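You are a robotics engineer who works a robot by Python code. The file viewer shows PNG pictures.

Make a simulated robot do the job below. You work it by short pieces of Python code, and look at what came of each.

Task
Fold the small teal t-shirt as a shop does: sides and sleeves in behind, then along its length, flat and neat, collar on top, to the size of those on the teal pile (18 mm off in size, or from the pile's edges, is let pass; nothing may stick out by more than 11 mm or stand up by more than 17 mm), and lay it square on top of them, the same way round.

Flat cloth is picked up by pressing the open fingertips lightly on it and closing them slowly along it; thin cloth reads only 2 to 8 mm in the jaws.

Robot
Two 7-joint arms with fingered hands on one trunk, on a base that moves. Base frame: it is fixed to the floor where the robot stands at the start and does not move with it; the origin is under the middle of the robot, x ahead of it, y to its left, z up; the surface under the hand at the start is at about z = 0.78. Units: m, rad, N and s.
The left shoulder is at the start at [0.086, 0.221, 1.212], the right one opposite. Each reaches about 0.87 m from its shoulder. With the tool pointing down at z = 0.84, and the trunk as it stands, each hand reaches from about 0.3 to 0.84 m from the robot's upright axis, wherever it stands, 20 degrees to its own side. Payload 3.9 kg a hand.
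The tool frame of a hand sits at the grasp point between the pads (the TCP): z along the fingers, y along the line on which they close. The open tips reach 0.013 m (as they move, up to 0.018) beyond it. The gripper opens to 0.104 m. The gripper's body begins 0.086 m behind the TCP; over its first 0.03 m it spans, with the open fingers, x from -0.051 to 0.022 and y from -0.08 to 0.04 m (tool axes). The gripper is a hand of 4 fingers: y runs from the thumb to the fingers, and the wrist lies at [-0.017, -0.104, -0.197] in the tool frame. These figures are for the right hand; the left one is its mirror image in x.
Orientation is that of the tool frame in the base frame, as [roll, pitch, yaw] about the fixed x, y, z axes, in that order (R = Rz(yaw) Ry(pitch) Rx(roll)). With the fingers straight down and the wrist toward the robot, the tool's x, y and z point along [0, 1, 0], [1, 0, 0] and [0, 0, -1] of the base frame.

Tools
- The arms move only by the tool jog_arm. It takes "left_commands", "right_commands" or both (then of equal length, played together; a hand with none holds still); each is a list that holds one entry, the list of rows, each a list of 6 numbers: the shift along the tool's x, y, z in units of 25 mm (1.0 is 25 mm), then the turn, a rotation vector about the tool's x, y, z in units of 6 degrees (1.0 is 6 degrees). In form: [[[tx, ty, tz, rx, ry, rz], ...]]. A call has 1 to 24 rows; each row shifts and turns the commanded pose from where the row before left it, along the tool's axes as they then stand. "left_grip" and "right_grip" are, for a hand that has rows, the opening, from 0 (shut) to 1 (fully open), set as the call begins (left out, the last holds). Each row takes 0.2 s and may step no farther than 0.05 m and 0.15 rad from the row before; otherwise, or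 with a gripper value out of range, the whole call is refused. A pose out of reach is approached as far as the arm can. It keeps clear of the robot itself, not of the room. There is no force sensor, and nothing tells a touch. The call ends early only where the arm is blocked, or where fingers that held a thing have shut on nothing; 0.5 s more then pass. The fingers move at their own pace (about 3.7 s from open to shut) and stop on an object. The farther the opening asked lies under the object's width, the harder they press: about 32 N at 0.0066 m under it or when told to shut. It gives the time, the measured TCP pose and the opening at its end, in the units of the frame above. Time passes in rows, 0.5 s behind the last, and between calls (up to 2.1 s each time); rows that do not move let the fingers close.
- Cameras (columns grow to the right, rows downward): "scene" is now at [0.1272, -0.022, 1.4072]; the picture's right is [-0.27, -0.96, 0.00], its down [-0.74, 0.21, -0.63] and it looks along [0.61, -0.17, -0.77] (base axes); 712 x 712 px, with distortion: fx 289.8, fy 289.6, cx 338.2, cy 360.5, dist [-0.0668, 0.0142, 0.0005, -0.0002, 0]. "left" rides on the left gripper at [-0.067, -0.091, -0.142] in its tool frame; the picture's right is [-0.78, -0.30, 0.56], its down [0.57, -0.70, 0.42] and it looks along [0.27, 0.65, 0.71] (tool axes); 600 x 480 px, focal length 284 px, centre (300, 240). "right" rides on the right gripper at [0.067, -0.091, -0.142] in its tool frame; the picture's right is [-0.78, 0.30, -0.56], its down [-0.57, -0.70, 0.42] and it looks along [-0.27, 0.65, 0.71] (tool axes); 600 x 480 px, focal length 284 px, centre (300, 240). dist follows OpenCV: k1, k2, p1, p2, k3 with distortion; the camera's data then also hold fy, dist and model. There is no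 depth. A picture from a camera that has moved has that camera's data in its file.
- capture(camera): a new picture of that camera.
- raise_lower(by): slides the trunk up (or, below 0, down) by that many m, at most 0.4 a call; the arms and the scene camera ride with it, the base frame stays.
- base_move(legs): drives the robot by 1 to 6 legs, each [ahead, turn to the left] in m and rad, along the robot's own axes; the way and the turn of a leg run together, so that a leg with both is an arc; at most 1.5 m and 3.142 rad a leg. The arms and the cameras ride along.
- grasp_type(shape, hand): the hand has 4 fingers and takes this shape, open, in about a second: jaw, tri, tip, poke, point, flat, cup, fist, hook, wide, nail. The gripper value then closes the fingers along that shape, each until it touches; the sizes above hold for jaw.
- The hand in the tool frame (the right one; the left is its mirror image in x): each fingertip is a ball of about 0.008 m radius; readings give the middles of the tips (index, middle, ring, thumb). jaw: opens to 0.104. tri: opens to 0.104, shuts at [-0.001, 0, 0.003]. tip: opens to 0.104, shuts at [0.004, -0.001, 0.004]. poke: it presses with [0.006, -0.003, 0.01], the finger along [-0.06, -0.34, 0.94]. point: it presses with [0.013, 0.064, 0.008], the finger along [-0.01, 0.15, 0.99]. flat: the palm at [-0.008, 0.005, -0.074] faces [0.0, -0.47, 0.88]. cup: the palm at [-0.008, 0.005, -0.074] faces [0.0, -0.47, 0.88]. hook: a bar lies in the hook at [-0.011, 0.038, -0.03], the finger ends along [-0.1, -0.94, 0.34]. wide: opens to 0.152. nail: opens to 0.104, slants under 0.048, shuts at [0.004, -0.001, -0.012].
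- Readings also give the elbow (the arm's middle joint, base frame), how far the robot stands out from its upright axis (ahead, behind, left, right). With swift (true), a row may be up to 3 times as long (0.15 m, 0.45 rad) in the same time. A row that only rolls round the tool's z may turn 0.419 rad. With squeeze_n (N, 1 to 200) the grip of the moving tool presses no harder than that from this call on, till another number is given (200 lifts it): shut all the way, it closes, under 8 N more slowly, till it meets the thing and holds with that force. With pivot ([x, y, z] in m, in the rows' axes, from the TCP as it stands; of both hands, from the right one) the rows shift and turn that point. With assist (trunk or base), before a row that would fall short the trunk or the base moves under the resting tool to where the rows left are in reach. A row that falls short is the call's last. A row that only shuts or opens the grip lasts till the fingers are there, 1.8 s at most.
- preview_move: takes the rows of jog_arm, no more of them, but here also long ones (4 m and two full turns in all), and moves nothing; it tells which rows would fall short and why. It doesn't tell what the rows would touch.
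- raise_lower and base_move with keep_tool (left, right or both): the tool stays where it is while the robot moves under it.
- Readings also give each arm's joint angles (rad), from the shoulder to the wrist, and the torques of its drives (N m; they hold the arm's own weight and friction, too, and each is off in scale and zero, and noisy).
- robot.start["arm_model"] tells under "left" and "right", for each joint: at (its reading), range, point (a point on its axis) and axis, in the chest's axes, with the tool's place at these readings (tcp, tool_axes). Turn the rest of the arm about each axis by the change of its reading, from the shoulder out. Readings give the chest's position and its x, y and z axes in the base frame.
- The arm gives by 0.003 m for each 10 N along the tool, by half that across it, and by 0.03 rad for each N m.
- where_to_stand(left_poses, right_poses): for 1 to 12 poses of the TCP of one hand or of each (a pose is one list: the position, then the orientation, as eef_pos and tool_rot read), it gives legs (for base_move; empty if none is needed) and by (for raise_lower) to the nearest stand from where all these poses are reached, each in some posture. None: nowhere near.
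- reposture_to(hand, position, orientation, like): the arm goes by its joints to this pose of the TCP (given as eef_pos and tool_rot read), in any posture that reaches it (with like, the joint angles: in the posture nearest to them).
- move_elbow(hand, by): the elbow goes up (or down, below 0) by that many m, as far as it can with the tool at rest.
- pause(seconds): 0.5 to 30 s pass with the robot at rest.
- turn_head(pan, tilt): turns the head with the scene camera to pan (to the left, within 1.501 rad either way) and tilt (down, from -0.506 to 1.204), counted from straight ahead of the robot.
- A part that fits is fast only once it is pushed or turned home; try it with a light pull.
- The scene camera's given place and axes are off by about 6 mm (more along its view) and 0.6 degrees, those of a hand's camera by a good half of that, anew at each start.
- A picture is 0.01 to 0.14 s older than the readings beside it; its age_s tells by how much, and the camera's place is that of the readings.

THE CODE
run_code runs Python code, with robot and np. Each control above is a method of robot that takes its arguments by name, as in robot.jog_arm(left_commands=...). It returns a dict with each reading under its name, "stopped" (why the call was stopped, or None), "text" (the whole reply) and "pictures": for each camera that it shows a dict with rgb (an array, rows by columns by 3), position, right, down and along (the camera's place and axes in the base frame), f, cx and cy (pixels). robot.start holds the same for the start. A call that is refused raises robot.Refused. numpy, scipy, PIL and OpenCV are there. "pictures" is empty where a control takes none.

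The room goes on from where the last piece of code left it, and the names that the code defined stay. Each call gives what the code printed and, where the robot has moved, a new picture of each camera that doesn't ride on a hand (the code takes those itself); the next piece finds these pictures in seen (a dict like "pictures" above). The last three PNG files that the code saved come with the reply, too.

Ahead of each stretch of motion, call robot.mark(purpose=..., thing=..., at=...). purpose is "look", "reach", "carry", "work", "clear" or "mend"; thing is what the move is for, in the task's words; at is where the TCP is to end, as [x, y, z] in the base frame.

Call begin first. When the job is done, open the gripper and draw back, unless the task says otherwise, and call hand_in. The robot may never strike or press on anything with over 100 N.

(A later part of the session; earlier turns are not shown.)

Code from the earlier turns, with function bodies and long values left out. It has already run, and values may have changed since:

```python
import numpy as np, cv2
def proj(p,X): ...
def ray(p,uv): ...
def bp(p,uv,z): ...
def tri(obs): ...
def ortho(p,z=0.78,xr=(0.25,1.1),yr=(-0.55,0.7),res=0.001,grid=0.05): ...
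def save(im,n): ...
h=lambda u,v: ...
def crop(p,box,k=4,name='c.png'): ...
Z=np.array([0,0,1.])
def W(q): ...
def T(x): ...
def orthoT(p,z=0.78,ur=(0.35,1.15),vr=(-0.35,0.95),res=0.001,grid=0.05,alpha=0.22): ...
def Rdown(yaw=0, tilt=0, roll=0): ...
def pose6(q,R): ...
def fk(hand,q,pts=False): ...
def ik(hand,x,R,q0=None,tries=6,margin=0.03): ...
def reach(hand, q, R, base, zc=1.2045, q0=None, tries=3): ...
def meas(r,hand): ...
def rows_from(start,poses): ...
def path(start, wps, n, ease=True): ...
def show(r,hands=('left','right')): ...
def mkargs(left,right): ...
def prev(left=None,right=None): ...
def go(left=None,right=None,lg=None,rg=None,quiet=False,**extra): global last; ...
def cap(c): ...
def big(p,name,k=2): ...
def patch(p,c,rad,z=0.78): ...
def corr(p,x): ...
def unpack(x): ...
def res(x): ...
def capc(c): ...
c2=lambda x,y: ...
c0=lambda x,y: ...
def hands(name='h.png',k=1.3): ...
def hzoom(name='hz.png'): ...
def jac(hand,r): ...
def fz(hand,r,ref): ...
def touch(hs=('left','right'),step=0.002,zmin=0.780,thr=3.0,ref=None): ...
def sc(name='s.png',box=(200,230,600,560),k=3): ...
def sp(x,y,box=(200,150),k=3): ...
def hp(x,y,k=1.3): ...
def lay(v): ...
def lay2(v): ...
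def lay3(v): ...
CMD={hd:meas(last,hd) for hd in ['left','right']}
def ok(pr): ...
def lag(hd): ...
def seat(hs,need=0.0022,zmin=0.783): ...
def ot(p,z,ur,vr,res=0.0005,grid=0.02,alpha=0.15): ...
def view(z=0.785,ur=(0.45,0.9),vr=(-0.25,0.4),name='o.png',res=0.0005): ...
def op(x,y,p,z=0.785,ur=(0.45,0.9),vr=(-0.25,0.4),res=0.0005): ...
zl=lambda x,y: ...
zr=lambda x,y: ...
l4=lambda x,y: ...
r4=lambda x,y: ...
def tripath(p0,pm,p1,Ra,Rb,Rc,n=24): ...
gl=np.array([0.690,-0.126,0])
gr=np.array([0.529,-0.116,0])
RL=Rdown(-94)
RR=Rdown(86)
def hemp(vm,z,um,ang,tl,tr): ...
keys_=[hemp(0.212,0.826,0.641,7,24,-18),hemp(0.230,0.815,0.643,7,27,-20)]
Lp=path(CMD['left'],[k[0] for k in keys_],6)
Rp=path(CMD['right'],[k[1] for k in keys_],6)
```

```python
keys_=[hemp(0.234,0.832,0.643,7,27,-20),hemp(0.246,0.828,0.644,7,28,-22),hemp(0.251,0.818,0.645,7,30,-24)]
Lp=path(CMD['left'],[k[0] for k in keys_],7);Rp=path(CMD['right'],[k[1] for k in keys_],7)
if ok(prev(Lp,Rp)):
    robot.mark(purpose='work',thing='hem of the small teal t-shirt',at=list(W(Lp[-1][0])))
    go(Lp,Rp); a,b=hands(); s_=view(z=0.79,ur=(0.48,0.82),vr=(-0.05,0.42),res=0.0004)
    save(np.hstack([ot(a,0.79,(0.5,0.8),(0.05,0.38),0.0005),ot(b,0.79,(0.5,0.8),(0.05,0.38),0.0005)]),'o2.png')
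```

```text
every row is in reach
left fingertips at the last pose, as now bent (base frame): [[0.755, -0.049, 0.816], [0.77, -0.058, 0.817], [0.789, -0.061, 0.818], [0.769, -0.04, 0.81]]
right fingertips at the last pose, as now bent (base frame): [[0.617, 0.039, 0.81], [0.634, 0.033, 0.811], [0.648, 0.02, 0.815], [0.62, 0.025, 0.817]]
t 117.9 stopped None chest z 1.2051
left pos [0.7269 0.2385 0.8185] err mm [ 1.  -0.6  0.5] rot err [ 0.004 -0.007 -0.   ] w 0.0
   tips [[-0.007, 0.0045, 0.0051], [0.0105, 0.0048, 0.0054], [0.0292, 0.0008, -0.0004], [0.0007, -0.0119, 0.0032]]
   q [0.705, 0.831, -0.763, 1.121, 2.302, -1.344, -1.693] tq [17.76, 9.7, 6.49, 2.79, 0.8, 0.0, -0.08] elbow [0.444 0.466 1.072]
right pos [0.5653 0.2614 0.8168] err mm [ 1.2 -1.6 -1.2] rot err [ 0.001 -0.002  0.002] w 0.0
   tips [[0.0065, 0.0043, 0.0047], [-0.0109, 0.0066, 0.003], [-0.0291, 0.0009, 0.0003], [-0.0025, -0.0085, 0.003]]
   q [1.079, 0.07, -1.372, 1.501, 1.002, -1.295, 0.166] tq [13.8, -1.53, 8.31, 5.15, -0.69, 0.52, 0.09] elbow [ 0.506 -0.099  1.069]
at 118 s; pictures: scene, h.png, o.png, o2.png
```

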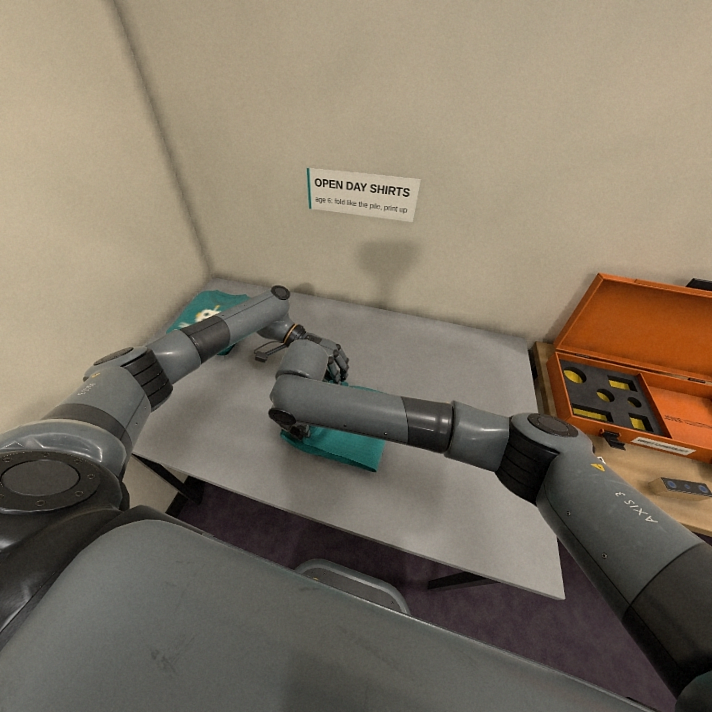

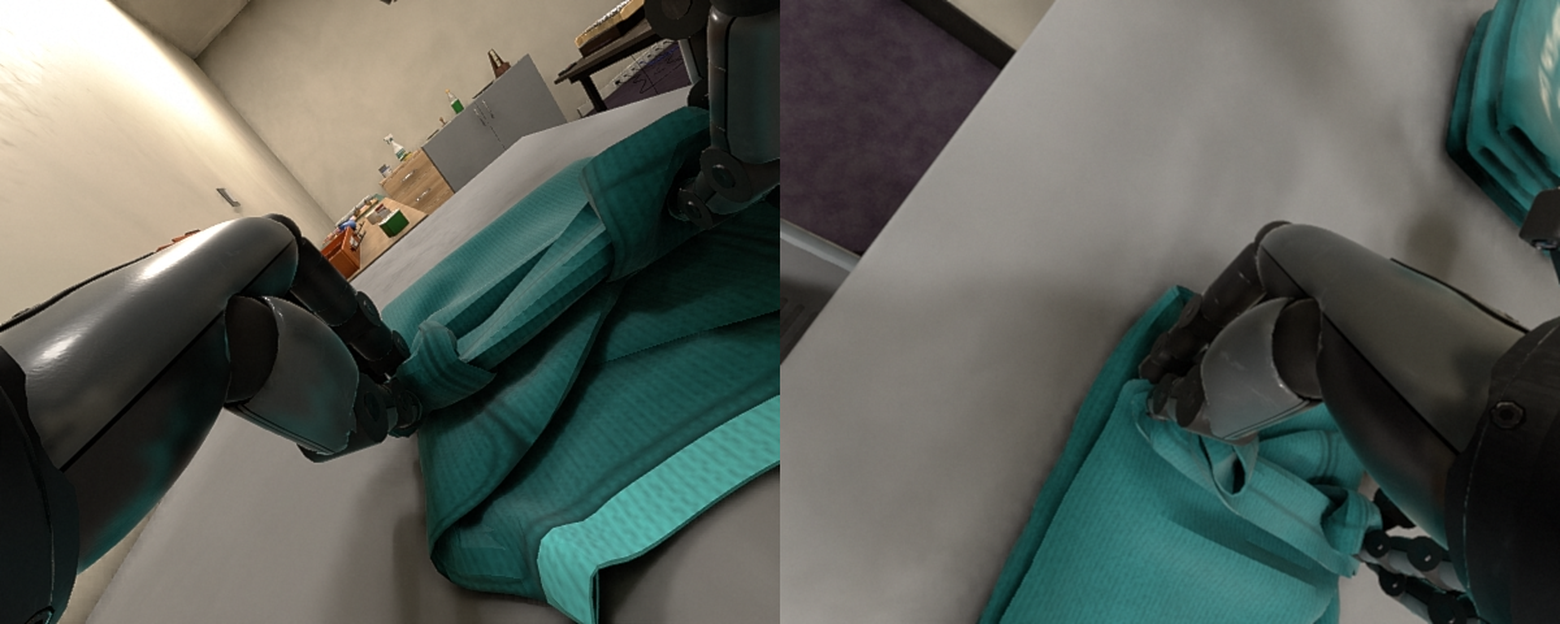

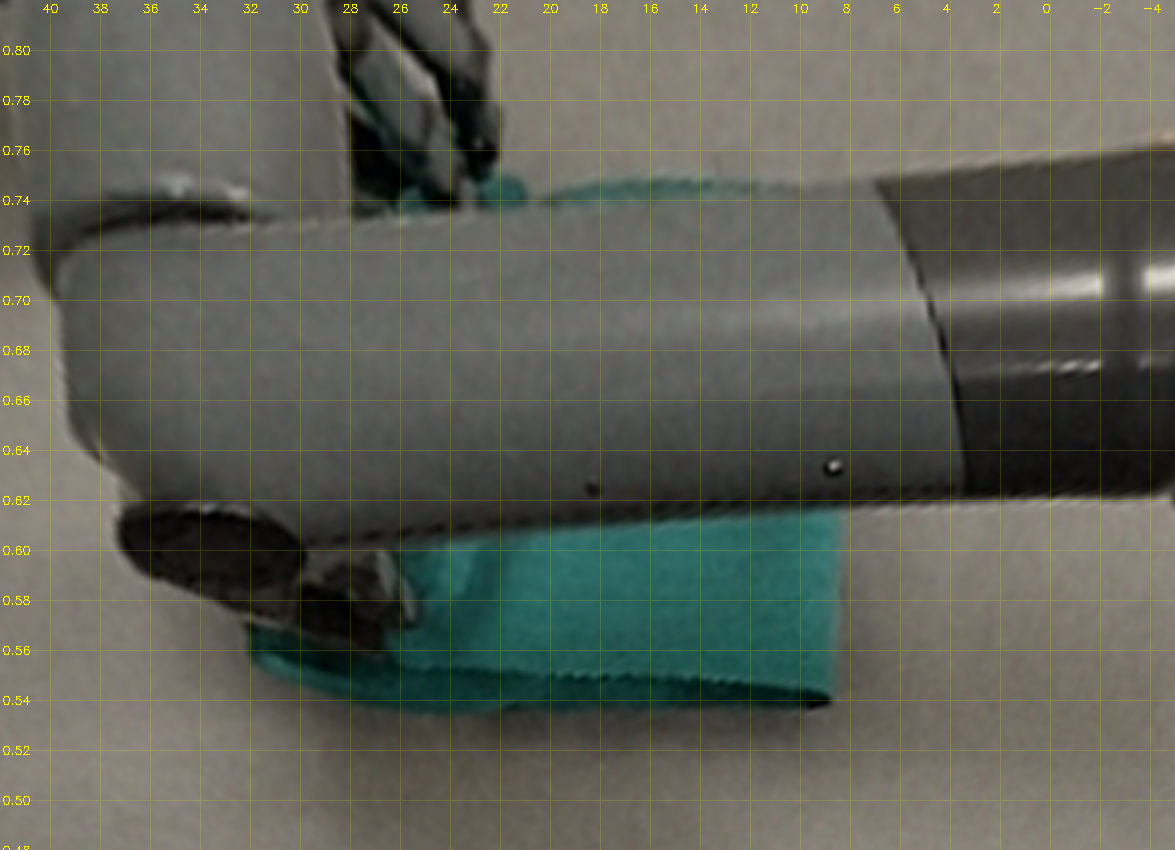

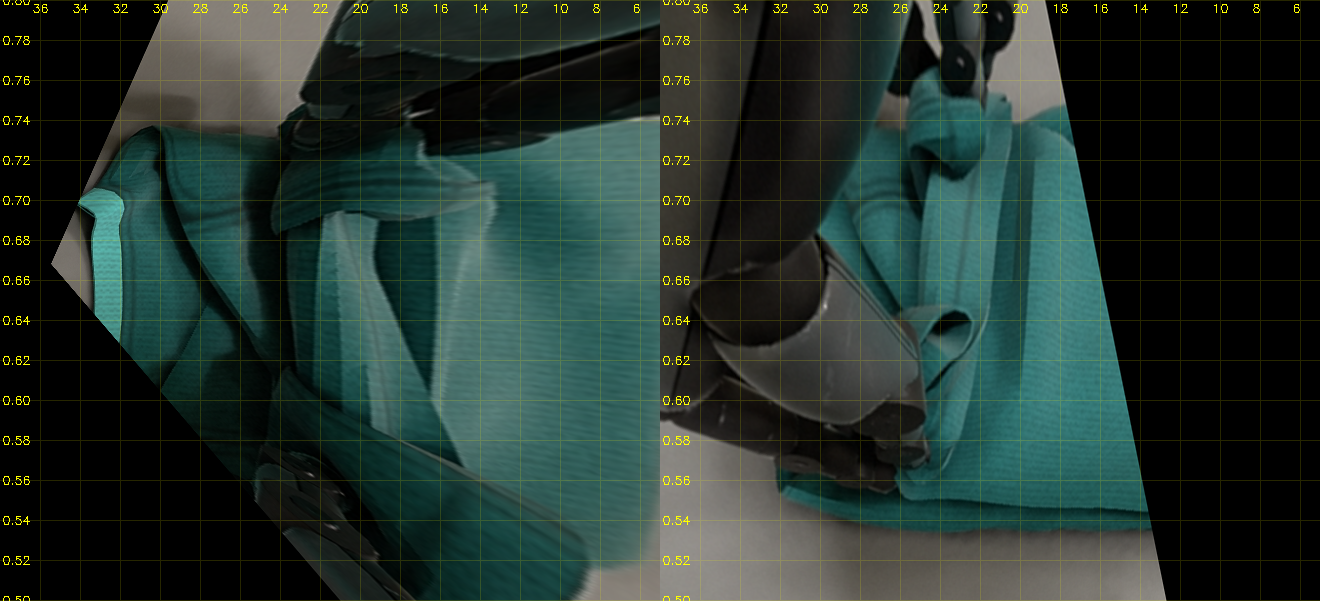

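```python
keys_=[hemp(0.252,0.838,0.642,5,28,-22),hemp(0.268,0.836,0.639,3,28,-22),hemp(0.272,0.824,0.639,3,30,-24)]
Lp=path(CMD['left'],[k[0] for k in keys_],8);Rp=path(CMD['right'],[k[1] for k in keys_],8)
if ok(prev(Lp,Rp)):
    robot.mark(purpose='work',thing='hem of the small teal t-shirt',at=list(W(Lp[-1][0])))
    go(Lp,Rp); a,b=hands(); s_=view(z=0.79,ur=(0.48,0.82),vr=(-0.05,0.42),res=0.0004)
    save(np.hstack([ot(a,0.79,(0.5,0.8),(0.05,0.38),0.0005),ot(b,0.79,(0.5,0.8),(0.05,0.38),0.0005)]),'o2.png')
```

```text
every row is in reach
left fingertips at the last pose, as now bent (base frame): [[0.76, -0.023, 0.822], [0.776, -0.031, 0.823], [0.795, -0.032, 0.825], [0.773, -0.012, 0.816]]
right fingertips at the last pose, as now bent (base frame): [[0.616, 0.055, 0.816], [0.634, 0.051, 0.817], [0.648, 0.039, 0.821], [0.62, 0.042, 0.823]]
t 120.0 stopped None chest z 1.2043
left pos [0.7215 0.266  0.8243] err mm [1.1 0.3 0.3] rot err [ 0.007 -0.003 -0.002] w 0.0
   tips [[-0.007, 0.0045, 0.0051], [0.0105, 0.0048, 0.0054], [0.0292, 0.0008, -0.0004], [0.0007, -0.0119, 0.0032]]
   q [0.653, 0.92, -0.742, 1.192, 2.346, -1.302, -1.676] tq [17.18, 9.88, 7.03, 2.79, 0.86, -0.08, -0.09] elbow [0.426 0.488 1.078]
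right pos [0.5594 0.2766 0.8224] err mm [ 1.7 -1.6 -1.6] rot err [ 0.    -0.003 -0.   ] w 0.0
   tips [[0.0065, 0.0043, 0.0047], [-0.0109, 0.0066, 0.003], [-0.0291, 0.0009, 0.0003], [-0.0025, -0.0085, 0.003]]
   q [1.105, 0.021, -1.368, 1.463, 1.028, -1.302, 0.108] tq [13.54, -1.08, 8.28, 5.02, -0.71, 0.46, 0.11] elbow [ 0.505 -0.084  1.073]
at 121 s; pictures: scene, h.png, o.png, o2.png
```

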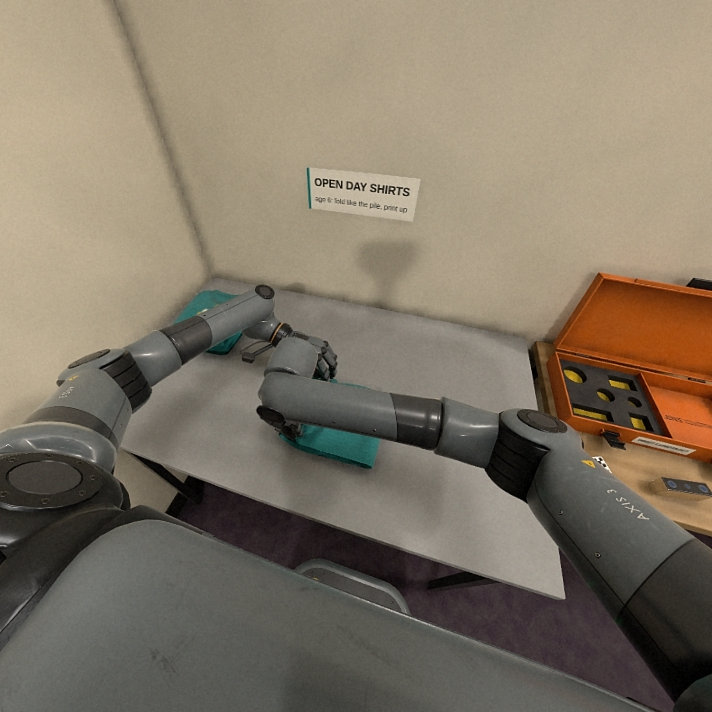

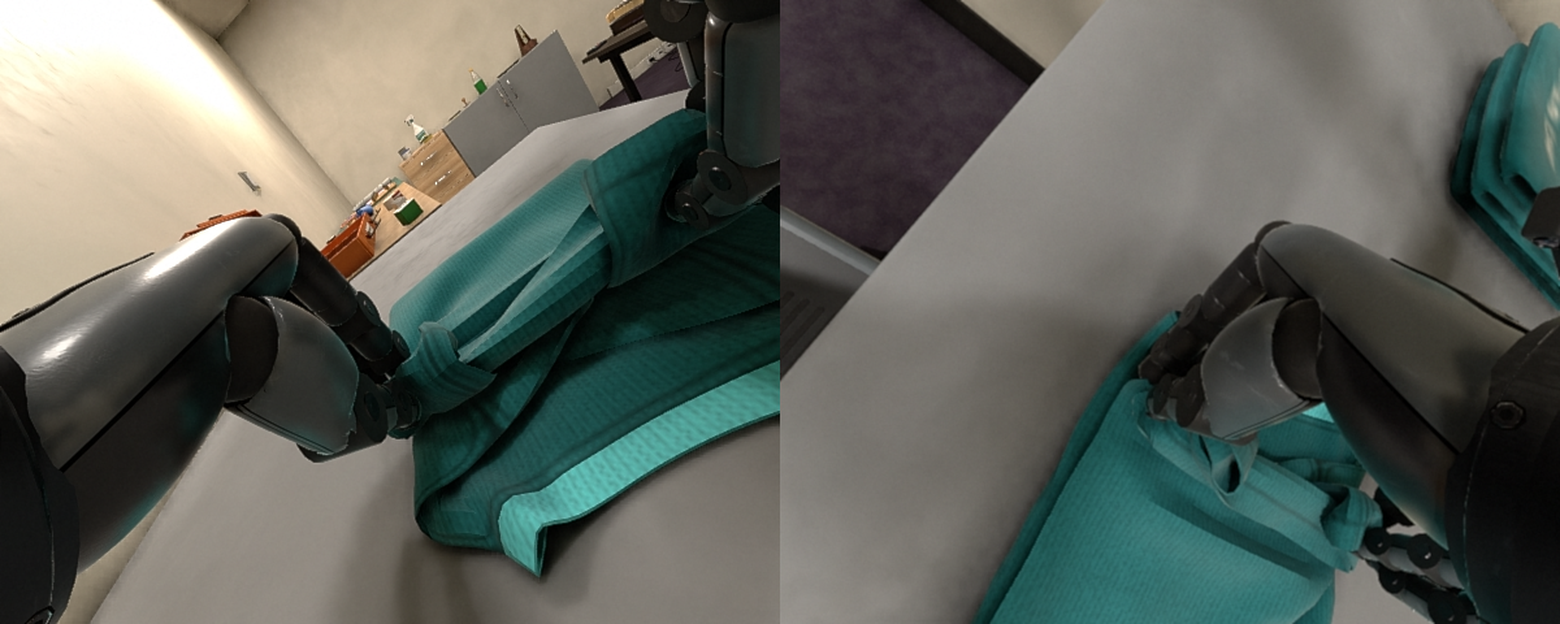

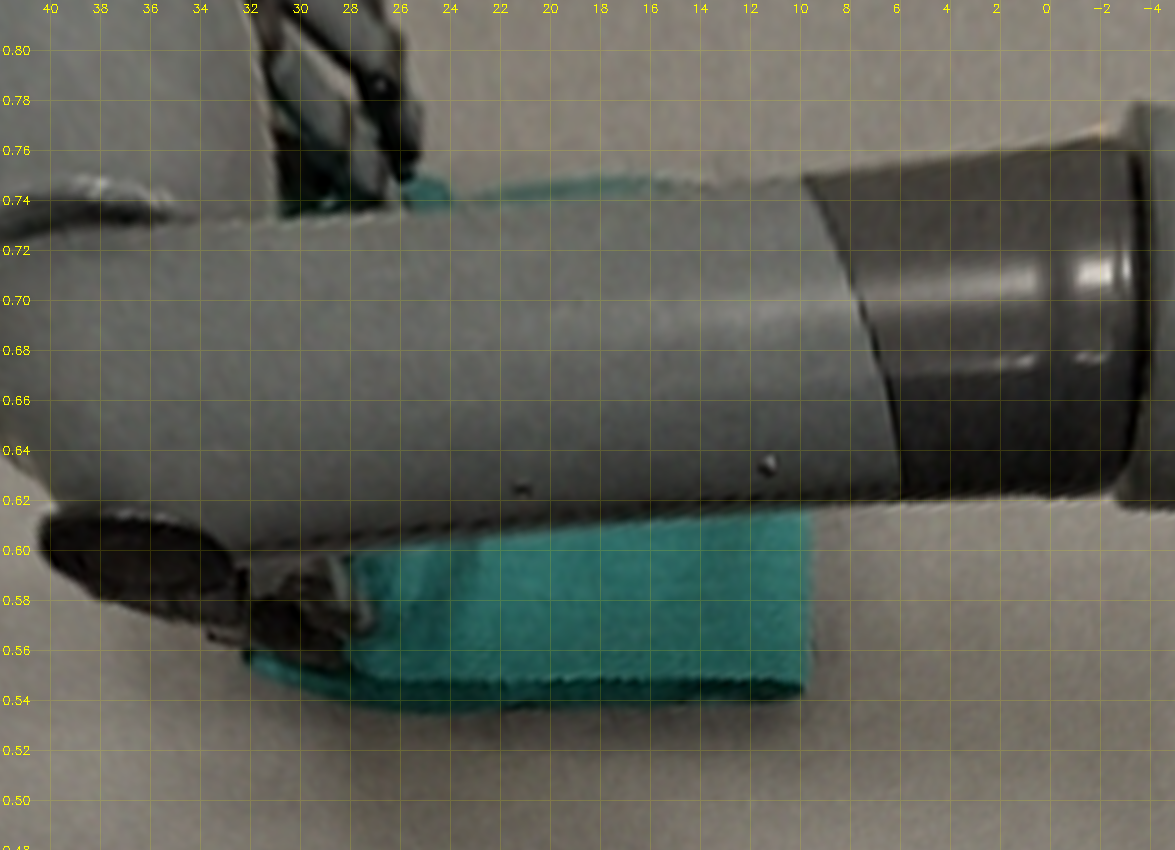

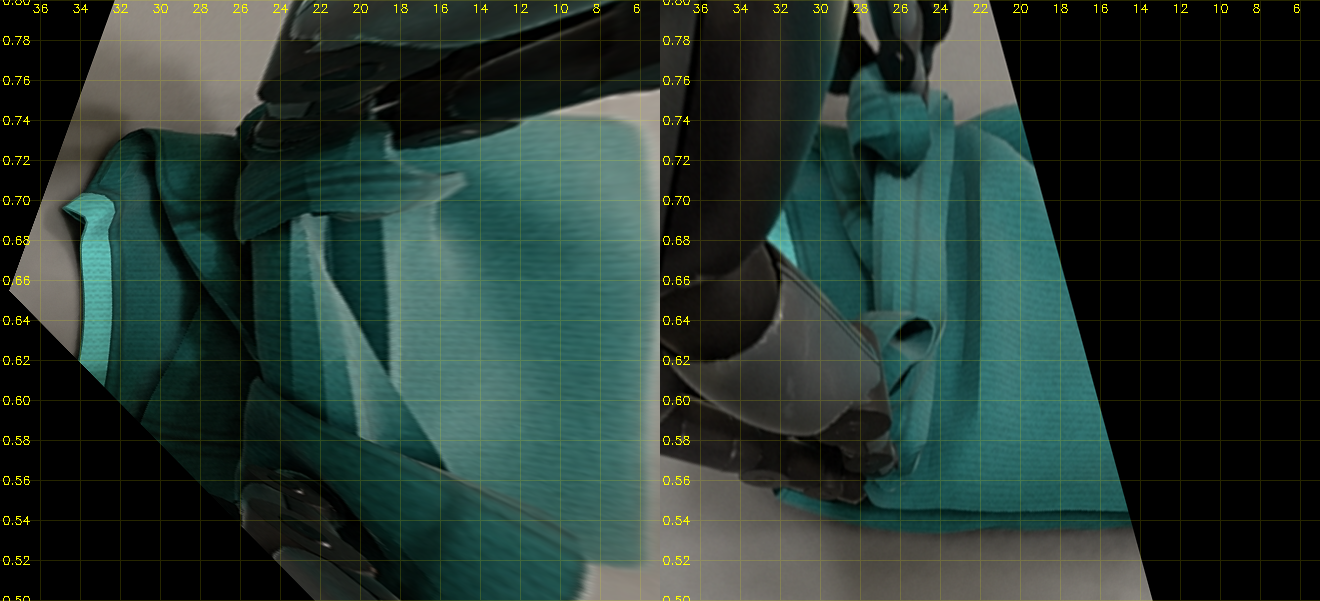

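```python
robot.mark(purpose='clear',thing='hem of the small teal t-shirt',at=list(W([0.73,0.33,0.85])))
go([CMD['left']],[CMD['right']],lg=0.3,rg=0.3,quiet=True)
hands('h0.png')
keys_=[hemp(0.295,0.824,0.639,3,22,-17),hemp(0.322,0.826,0.64,3,14,-10),hemp(0.335,0.855,0.64,3,8,-5)]
Lp=path(CMD['left'],[k[0] for k in keys_],10);Rp=path(CMD['right'],[k[1] for k in keys_],10)
if ok(prev(Lp,Rp)):
    go(Lp,Rp); a,b=hands(); s_=view(z=0.80,ur=(0.48,0.82),vr=(-0.05,0.42),res=0.0004)
```

```text
every row is in reach
left fingertips at the last pose, as now bent (base frame): [[0.775, 0.021, 0.855], [0.793, 0.012, 0.855], [0.811, 0.004, 0.858], [0.803, 0.06, 0.849]]
right fingertips at the last pose, as now bent (base frame): [[0.647, 0.133, 0.848], [0.666, 0.125, 0.849], [0.685, 0.117, 0.851], [0.636, 0.086, 0.853]]
t 124.4 stopped None chest z 1.2045
left pos [0.723  0.3283 0.8556] err mm [ 1.7 -0.4  0.6] rot err [ 0.005 -0.003 -0.001] w 0.0324
   tips [[-0.0094, 0.0227, 0.0034], [0.0107, 0.0225, 0.0037], [0.0314, 0.0226, 0.0014], [-0.0002, -0.0244, 0.0026]]
   q [0.749, 1.152, -0.864, 1.468, 2.121, -1.208, -1.419] tq [15.97, 10.39, 7.77, 1.33, 0.36, 0.01, 0.01] elbow [0.416 0.524 1.137]
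right pos [0.5604 0.3397 0.8532] err mm [ 1.8 -1.6 -1.8] rot err [-0.002 -0.005 -0.003] w 0.0327
   tips [[0.0091, 0.023, 0.0038], [-0.0113, 0.0221, 0.0033], [-0.0319, 0.0233, 0.0008], [0.0004, -0.0249, 0.0037]]
   q [1.049, 0.035, -1.312, 1.52, 0.935, -1.047, 0.113] tq [14.02, -2.48, 8.58, 4.8, -0.71, 0.74, 0.03] elbow [ 0.499 -0.092  1.061]
at 124 s; pictures: scene, h0.png, h.png, o.png
```

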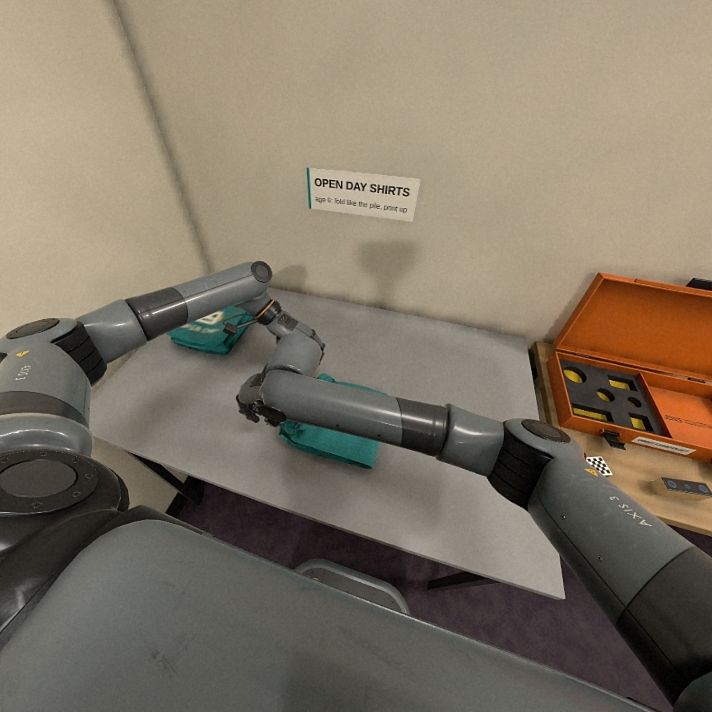

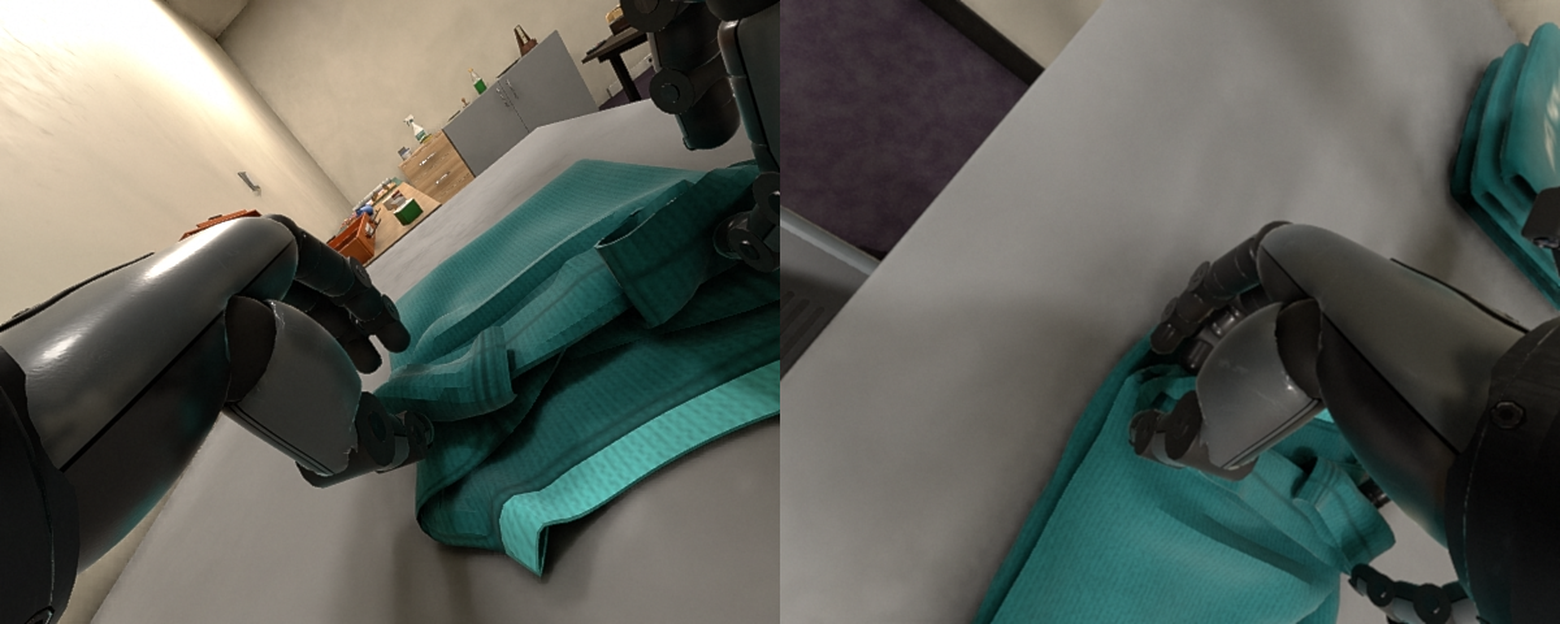

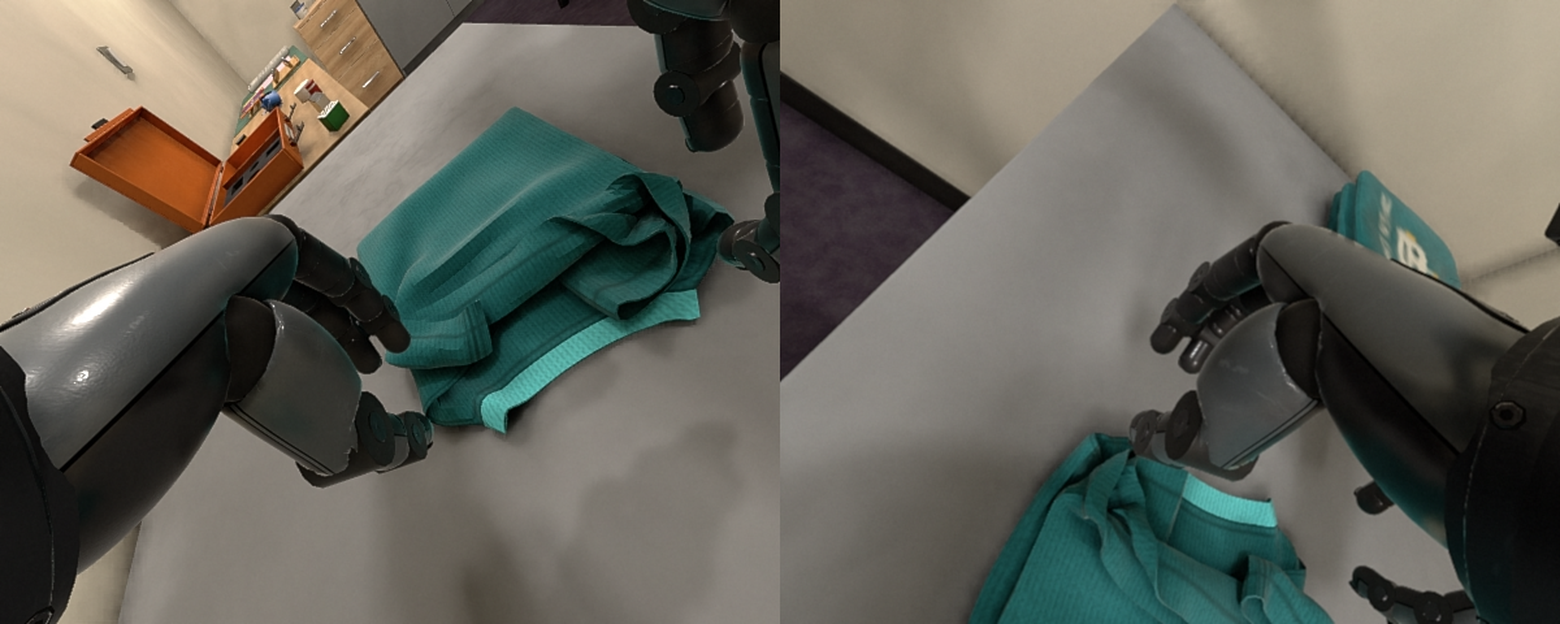

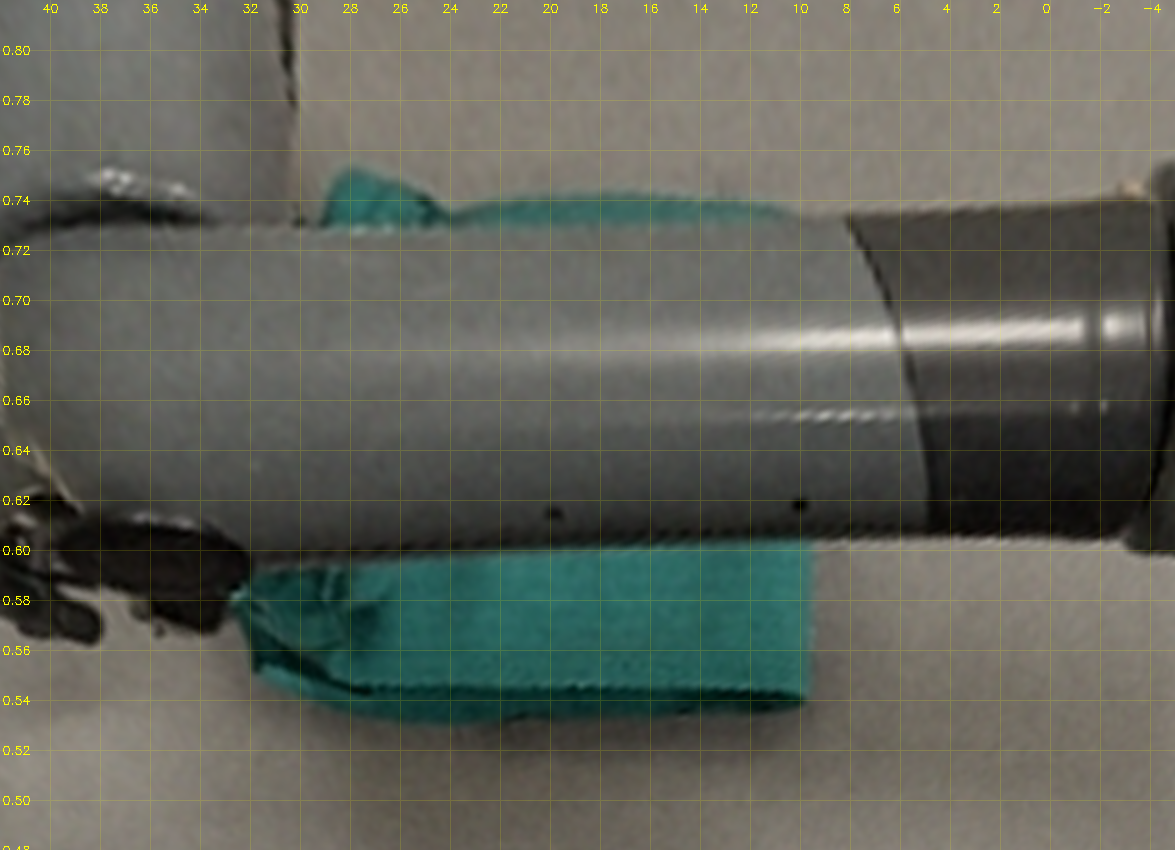

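```python
Rp=path(CMD['right'],[([0.575,0.27,0.885],Rdown(84,0)),([0.61,0.11,0.875],Rdown(80,0)),([0.62,0.06,0.86],Rdown(80,0))],12)
if ok(prev(None,Rp)):
    robot.mark(purpose='mend',thing='hem of the small teal t-shirt',at=list(W(Rp[-1][0])))
    go(None,Rp); a,b=hands(); s_=view(z=0.80,ur=(0.48,0.82),vr=(-0.05,0.42),res=0.0004)
    crop(a,(260,70,600,350),4,'l.png')
```

```text
every row is in reach
right fingertips at the last pose, as now bent (base frame): [[0.603, -0.151, 0.855], [0.62, -0.162, 0.856], [0.639, -0.172, 0.858], [0.586, -0.197, 0.856]]
t 127.4 stopped None chest z 1.2041
left pos [0.7228 0.3285 0.8555] err mm [ 1.4 -0.2  0.5] rot err [ 0.005 -0.002 -0.002] w 0.0324
   tips [[-0.0094, 0.0227, 0.0034], [0.0107, 0.0225, 0.0037], [0.0314, 0.0226, 0.0014], [-0.0002, -0.0244, 0.0026]]
   q [0.749, 1.152, -0.864, 1.47, 2.122, -1.208, -1.417] tq [15.73, 11.04, 8.08, 1.69, 0.47, 0.11, -0.04] elbow [0.415 0.524 1.137]
right pos [0.6211 0.0579 0.8593] err mm [ 1.1 -2.1 -0.7] rot err [-0.002  0.     0.002] w 0.0327
   tips [[0.0091, 0.023, 0.0038], [-0.0113, 0.0221, 0.0033], [-0.0318, 0.0243, 0.0002], [0.0004, -0.0249, 0.0037]]
   q [0.728, 0.913, -1.077, 2.128, 1.157, -0.922, -0.173] tq [14.06, 2.45, 8.35, 4.64, -0.66, 0.83, 0.09] elbow [ 0.432 -0.346  1.082]
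at 127 s; pictures: scene, h.png, o.png, l.png
```

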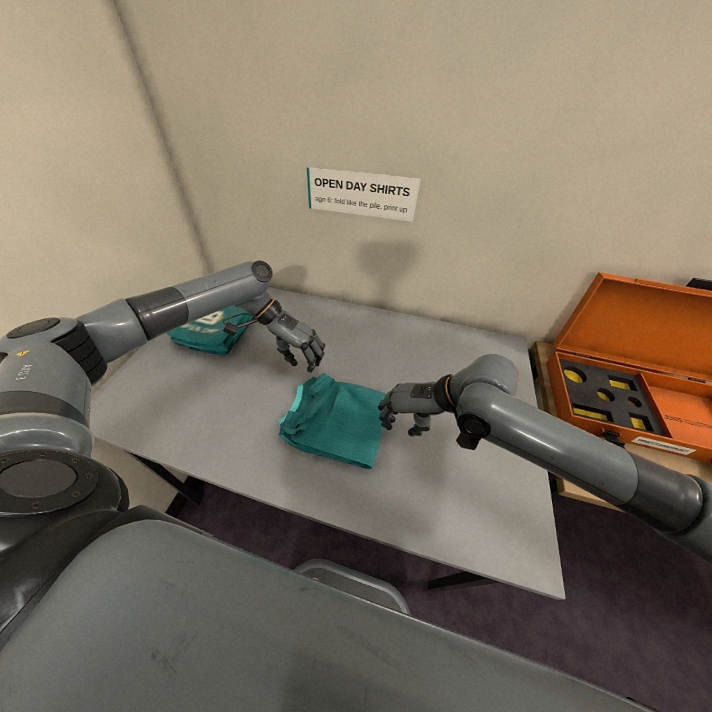

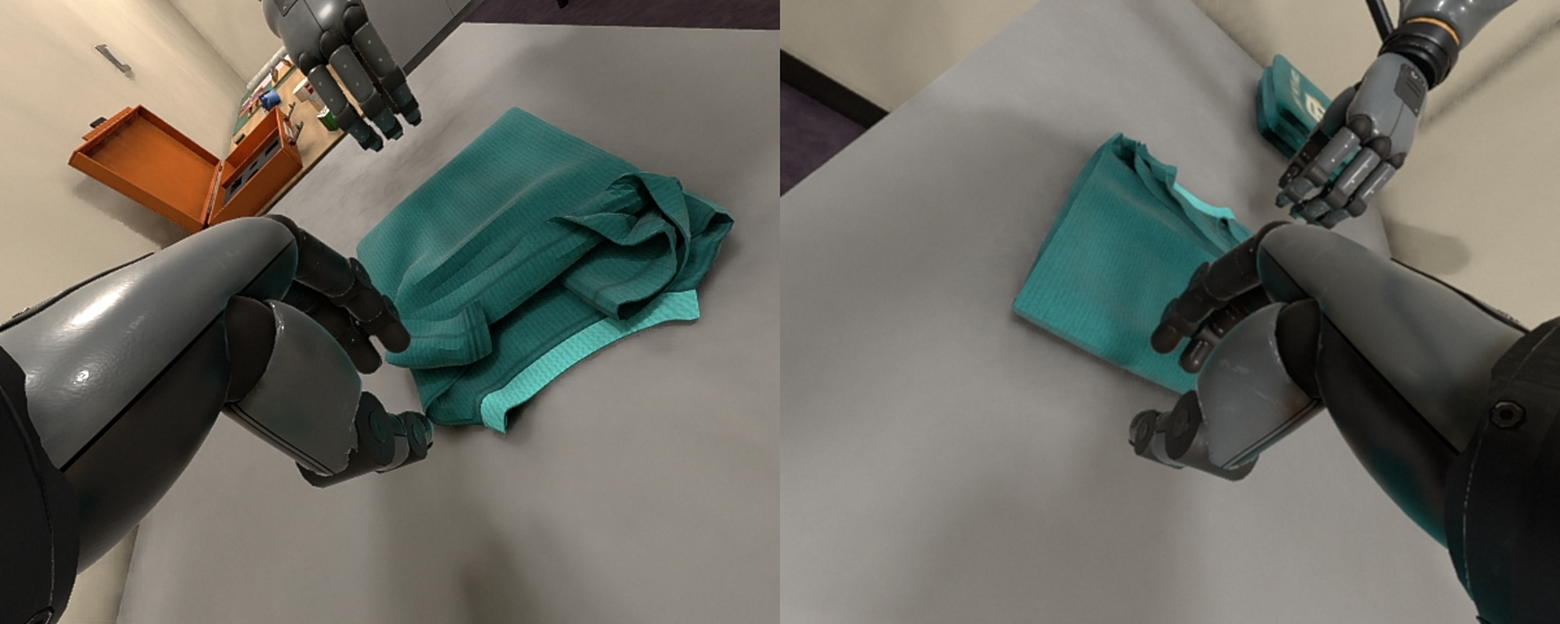

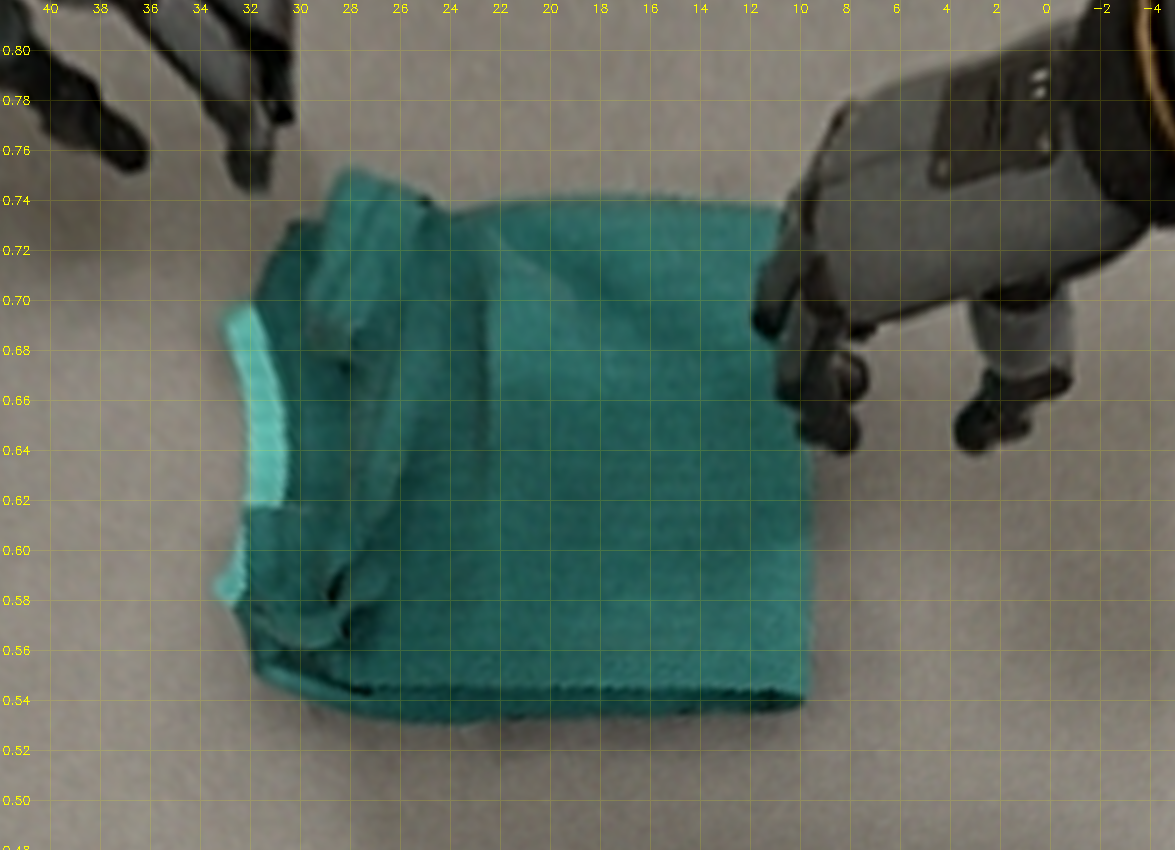

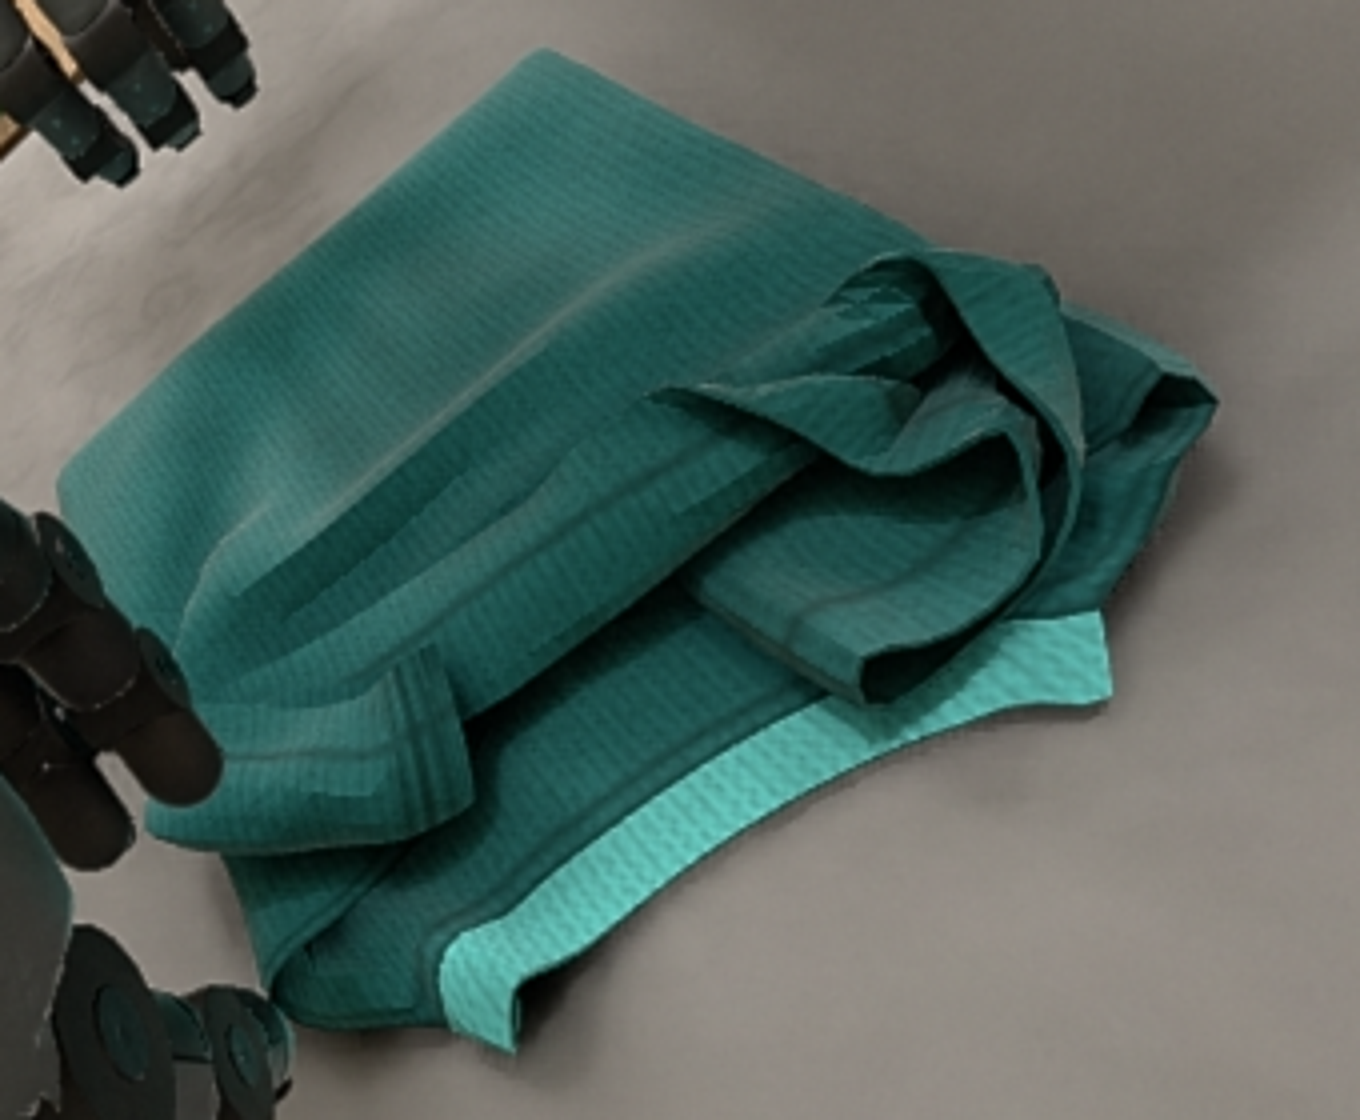

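```python
RR=Rdown(85);RL=Rdown(-90)
Rp=path(CMD['right'],[([0.632,0.125,0.845],RR),([0.635,0.138,0.82],RR),([0.635,0.138,0.798],RR)],10)
Lp=path(CMD['left'],[([0.70,0.292,0.852],RL),([0.69,0.284,0.83],RL),([0.69,0.286,0.807],RL)],10)
if ok(prev(Lp,Rp)):
    robot.mark(purpose='mend',thing='hem of the small teal t-shirt',at=list(W(Lp[-1][0])))
    go(Lp,Rp,lg=1.0,rg=0.1); seat(['right'],need=0.0012,zmin=0.79); a,b=hands(); s_=view(z=0.80,ur=(0.48,0.82),vr=(-0.05,0.42),res=0.0004)
```

```text
every row is in reach
left fingertips at the last pose, as now bent (base frame): [[0.731, -0.008, 0.803], [0.75, -0.015, 0.804], [0.768, -0.023, 0.807], [0.757, 0.032, 0.805]]
right fingertips at the last pose, as now bent (base frame): [[0.644, -0.084, 0.793], [0.662, -0.093, 0.794], [0.681, -0.101, 0.797], [0.631, -0.131, 0.794]]
t 129.9 stopped None chest z 1.2044
left pos [0.6912 0.2854 0.807 ] err mm [ 1.2 -0.6  0. ] rot err [-0.002  0.    -0.003] w 0.0968
   tips [[-0.0122, 0.0588, 0.0029], [0.0115, 0.0594, 0.0032], [0.0356, 0.0599, -0.0005], [-0.0001, -0.0609, 0.0016]]
   q [0.724, 1.161, -1.007, 1.698, 1.892, -0.976, -1.168] tq [14.46, 10.14, 8.0, 2.04, 0.21, 0.26, -0.01] elbow [0.409 0.525 1.131]
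right pos [0.6363 0.1368 0.7996] err mm [ 1.3 -1.2  1.6] rot err [ 0.001 -0.002 -0.001] w 0.0097
   tips [[0.008, 0.0133, 0.0045], [-0.0106, 0.0133, 0.0039], [-0.031, 0.013, -0.0001], [0.0, -0.014, 0.0026]]
   q [0.792, 0.609, -1.199, 1.815, 1.105, -0.873, -0.265] tq [12.63, 2.01, 6.57, 4.33, -0.51, 0.24, 0.0] elbow [ 0.465 -0.269  1.045]
{'right': (np.float64(0.798), np.float64(0.0016))}
at 131 s; pictures: scene, h.png, o.png
```

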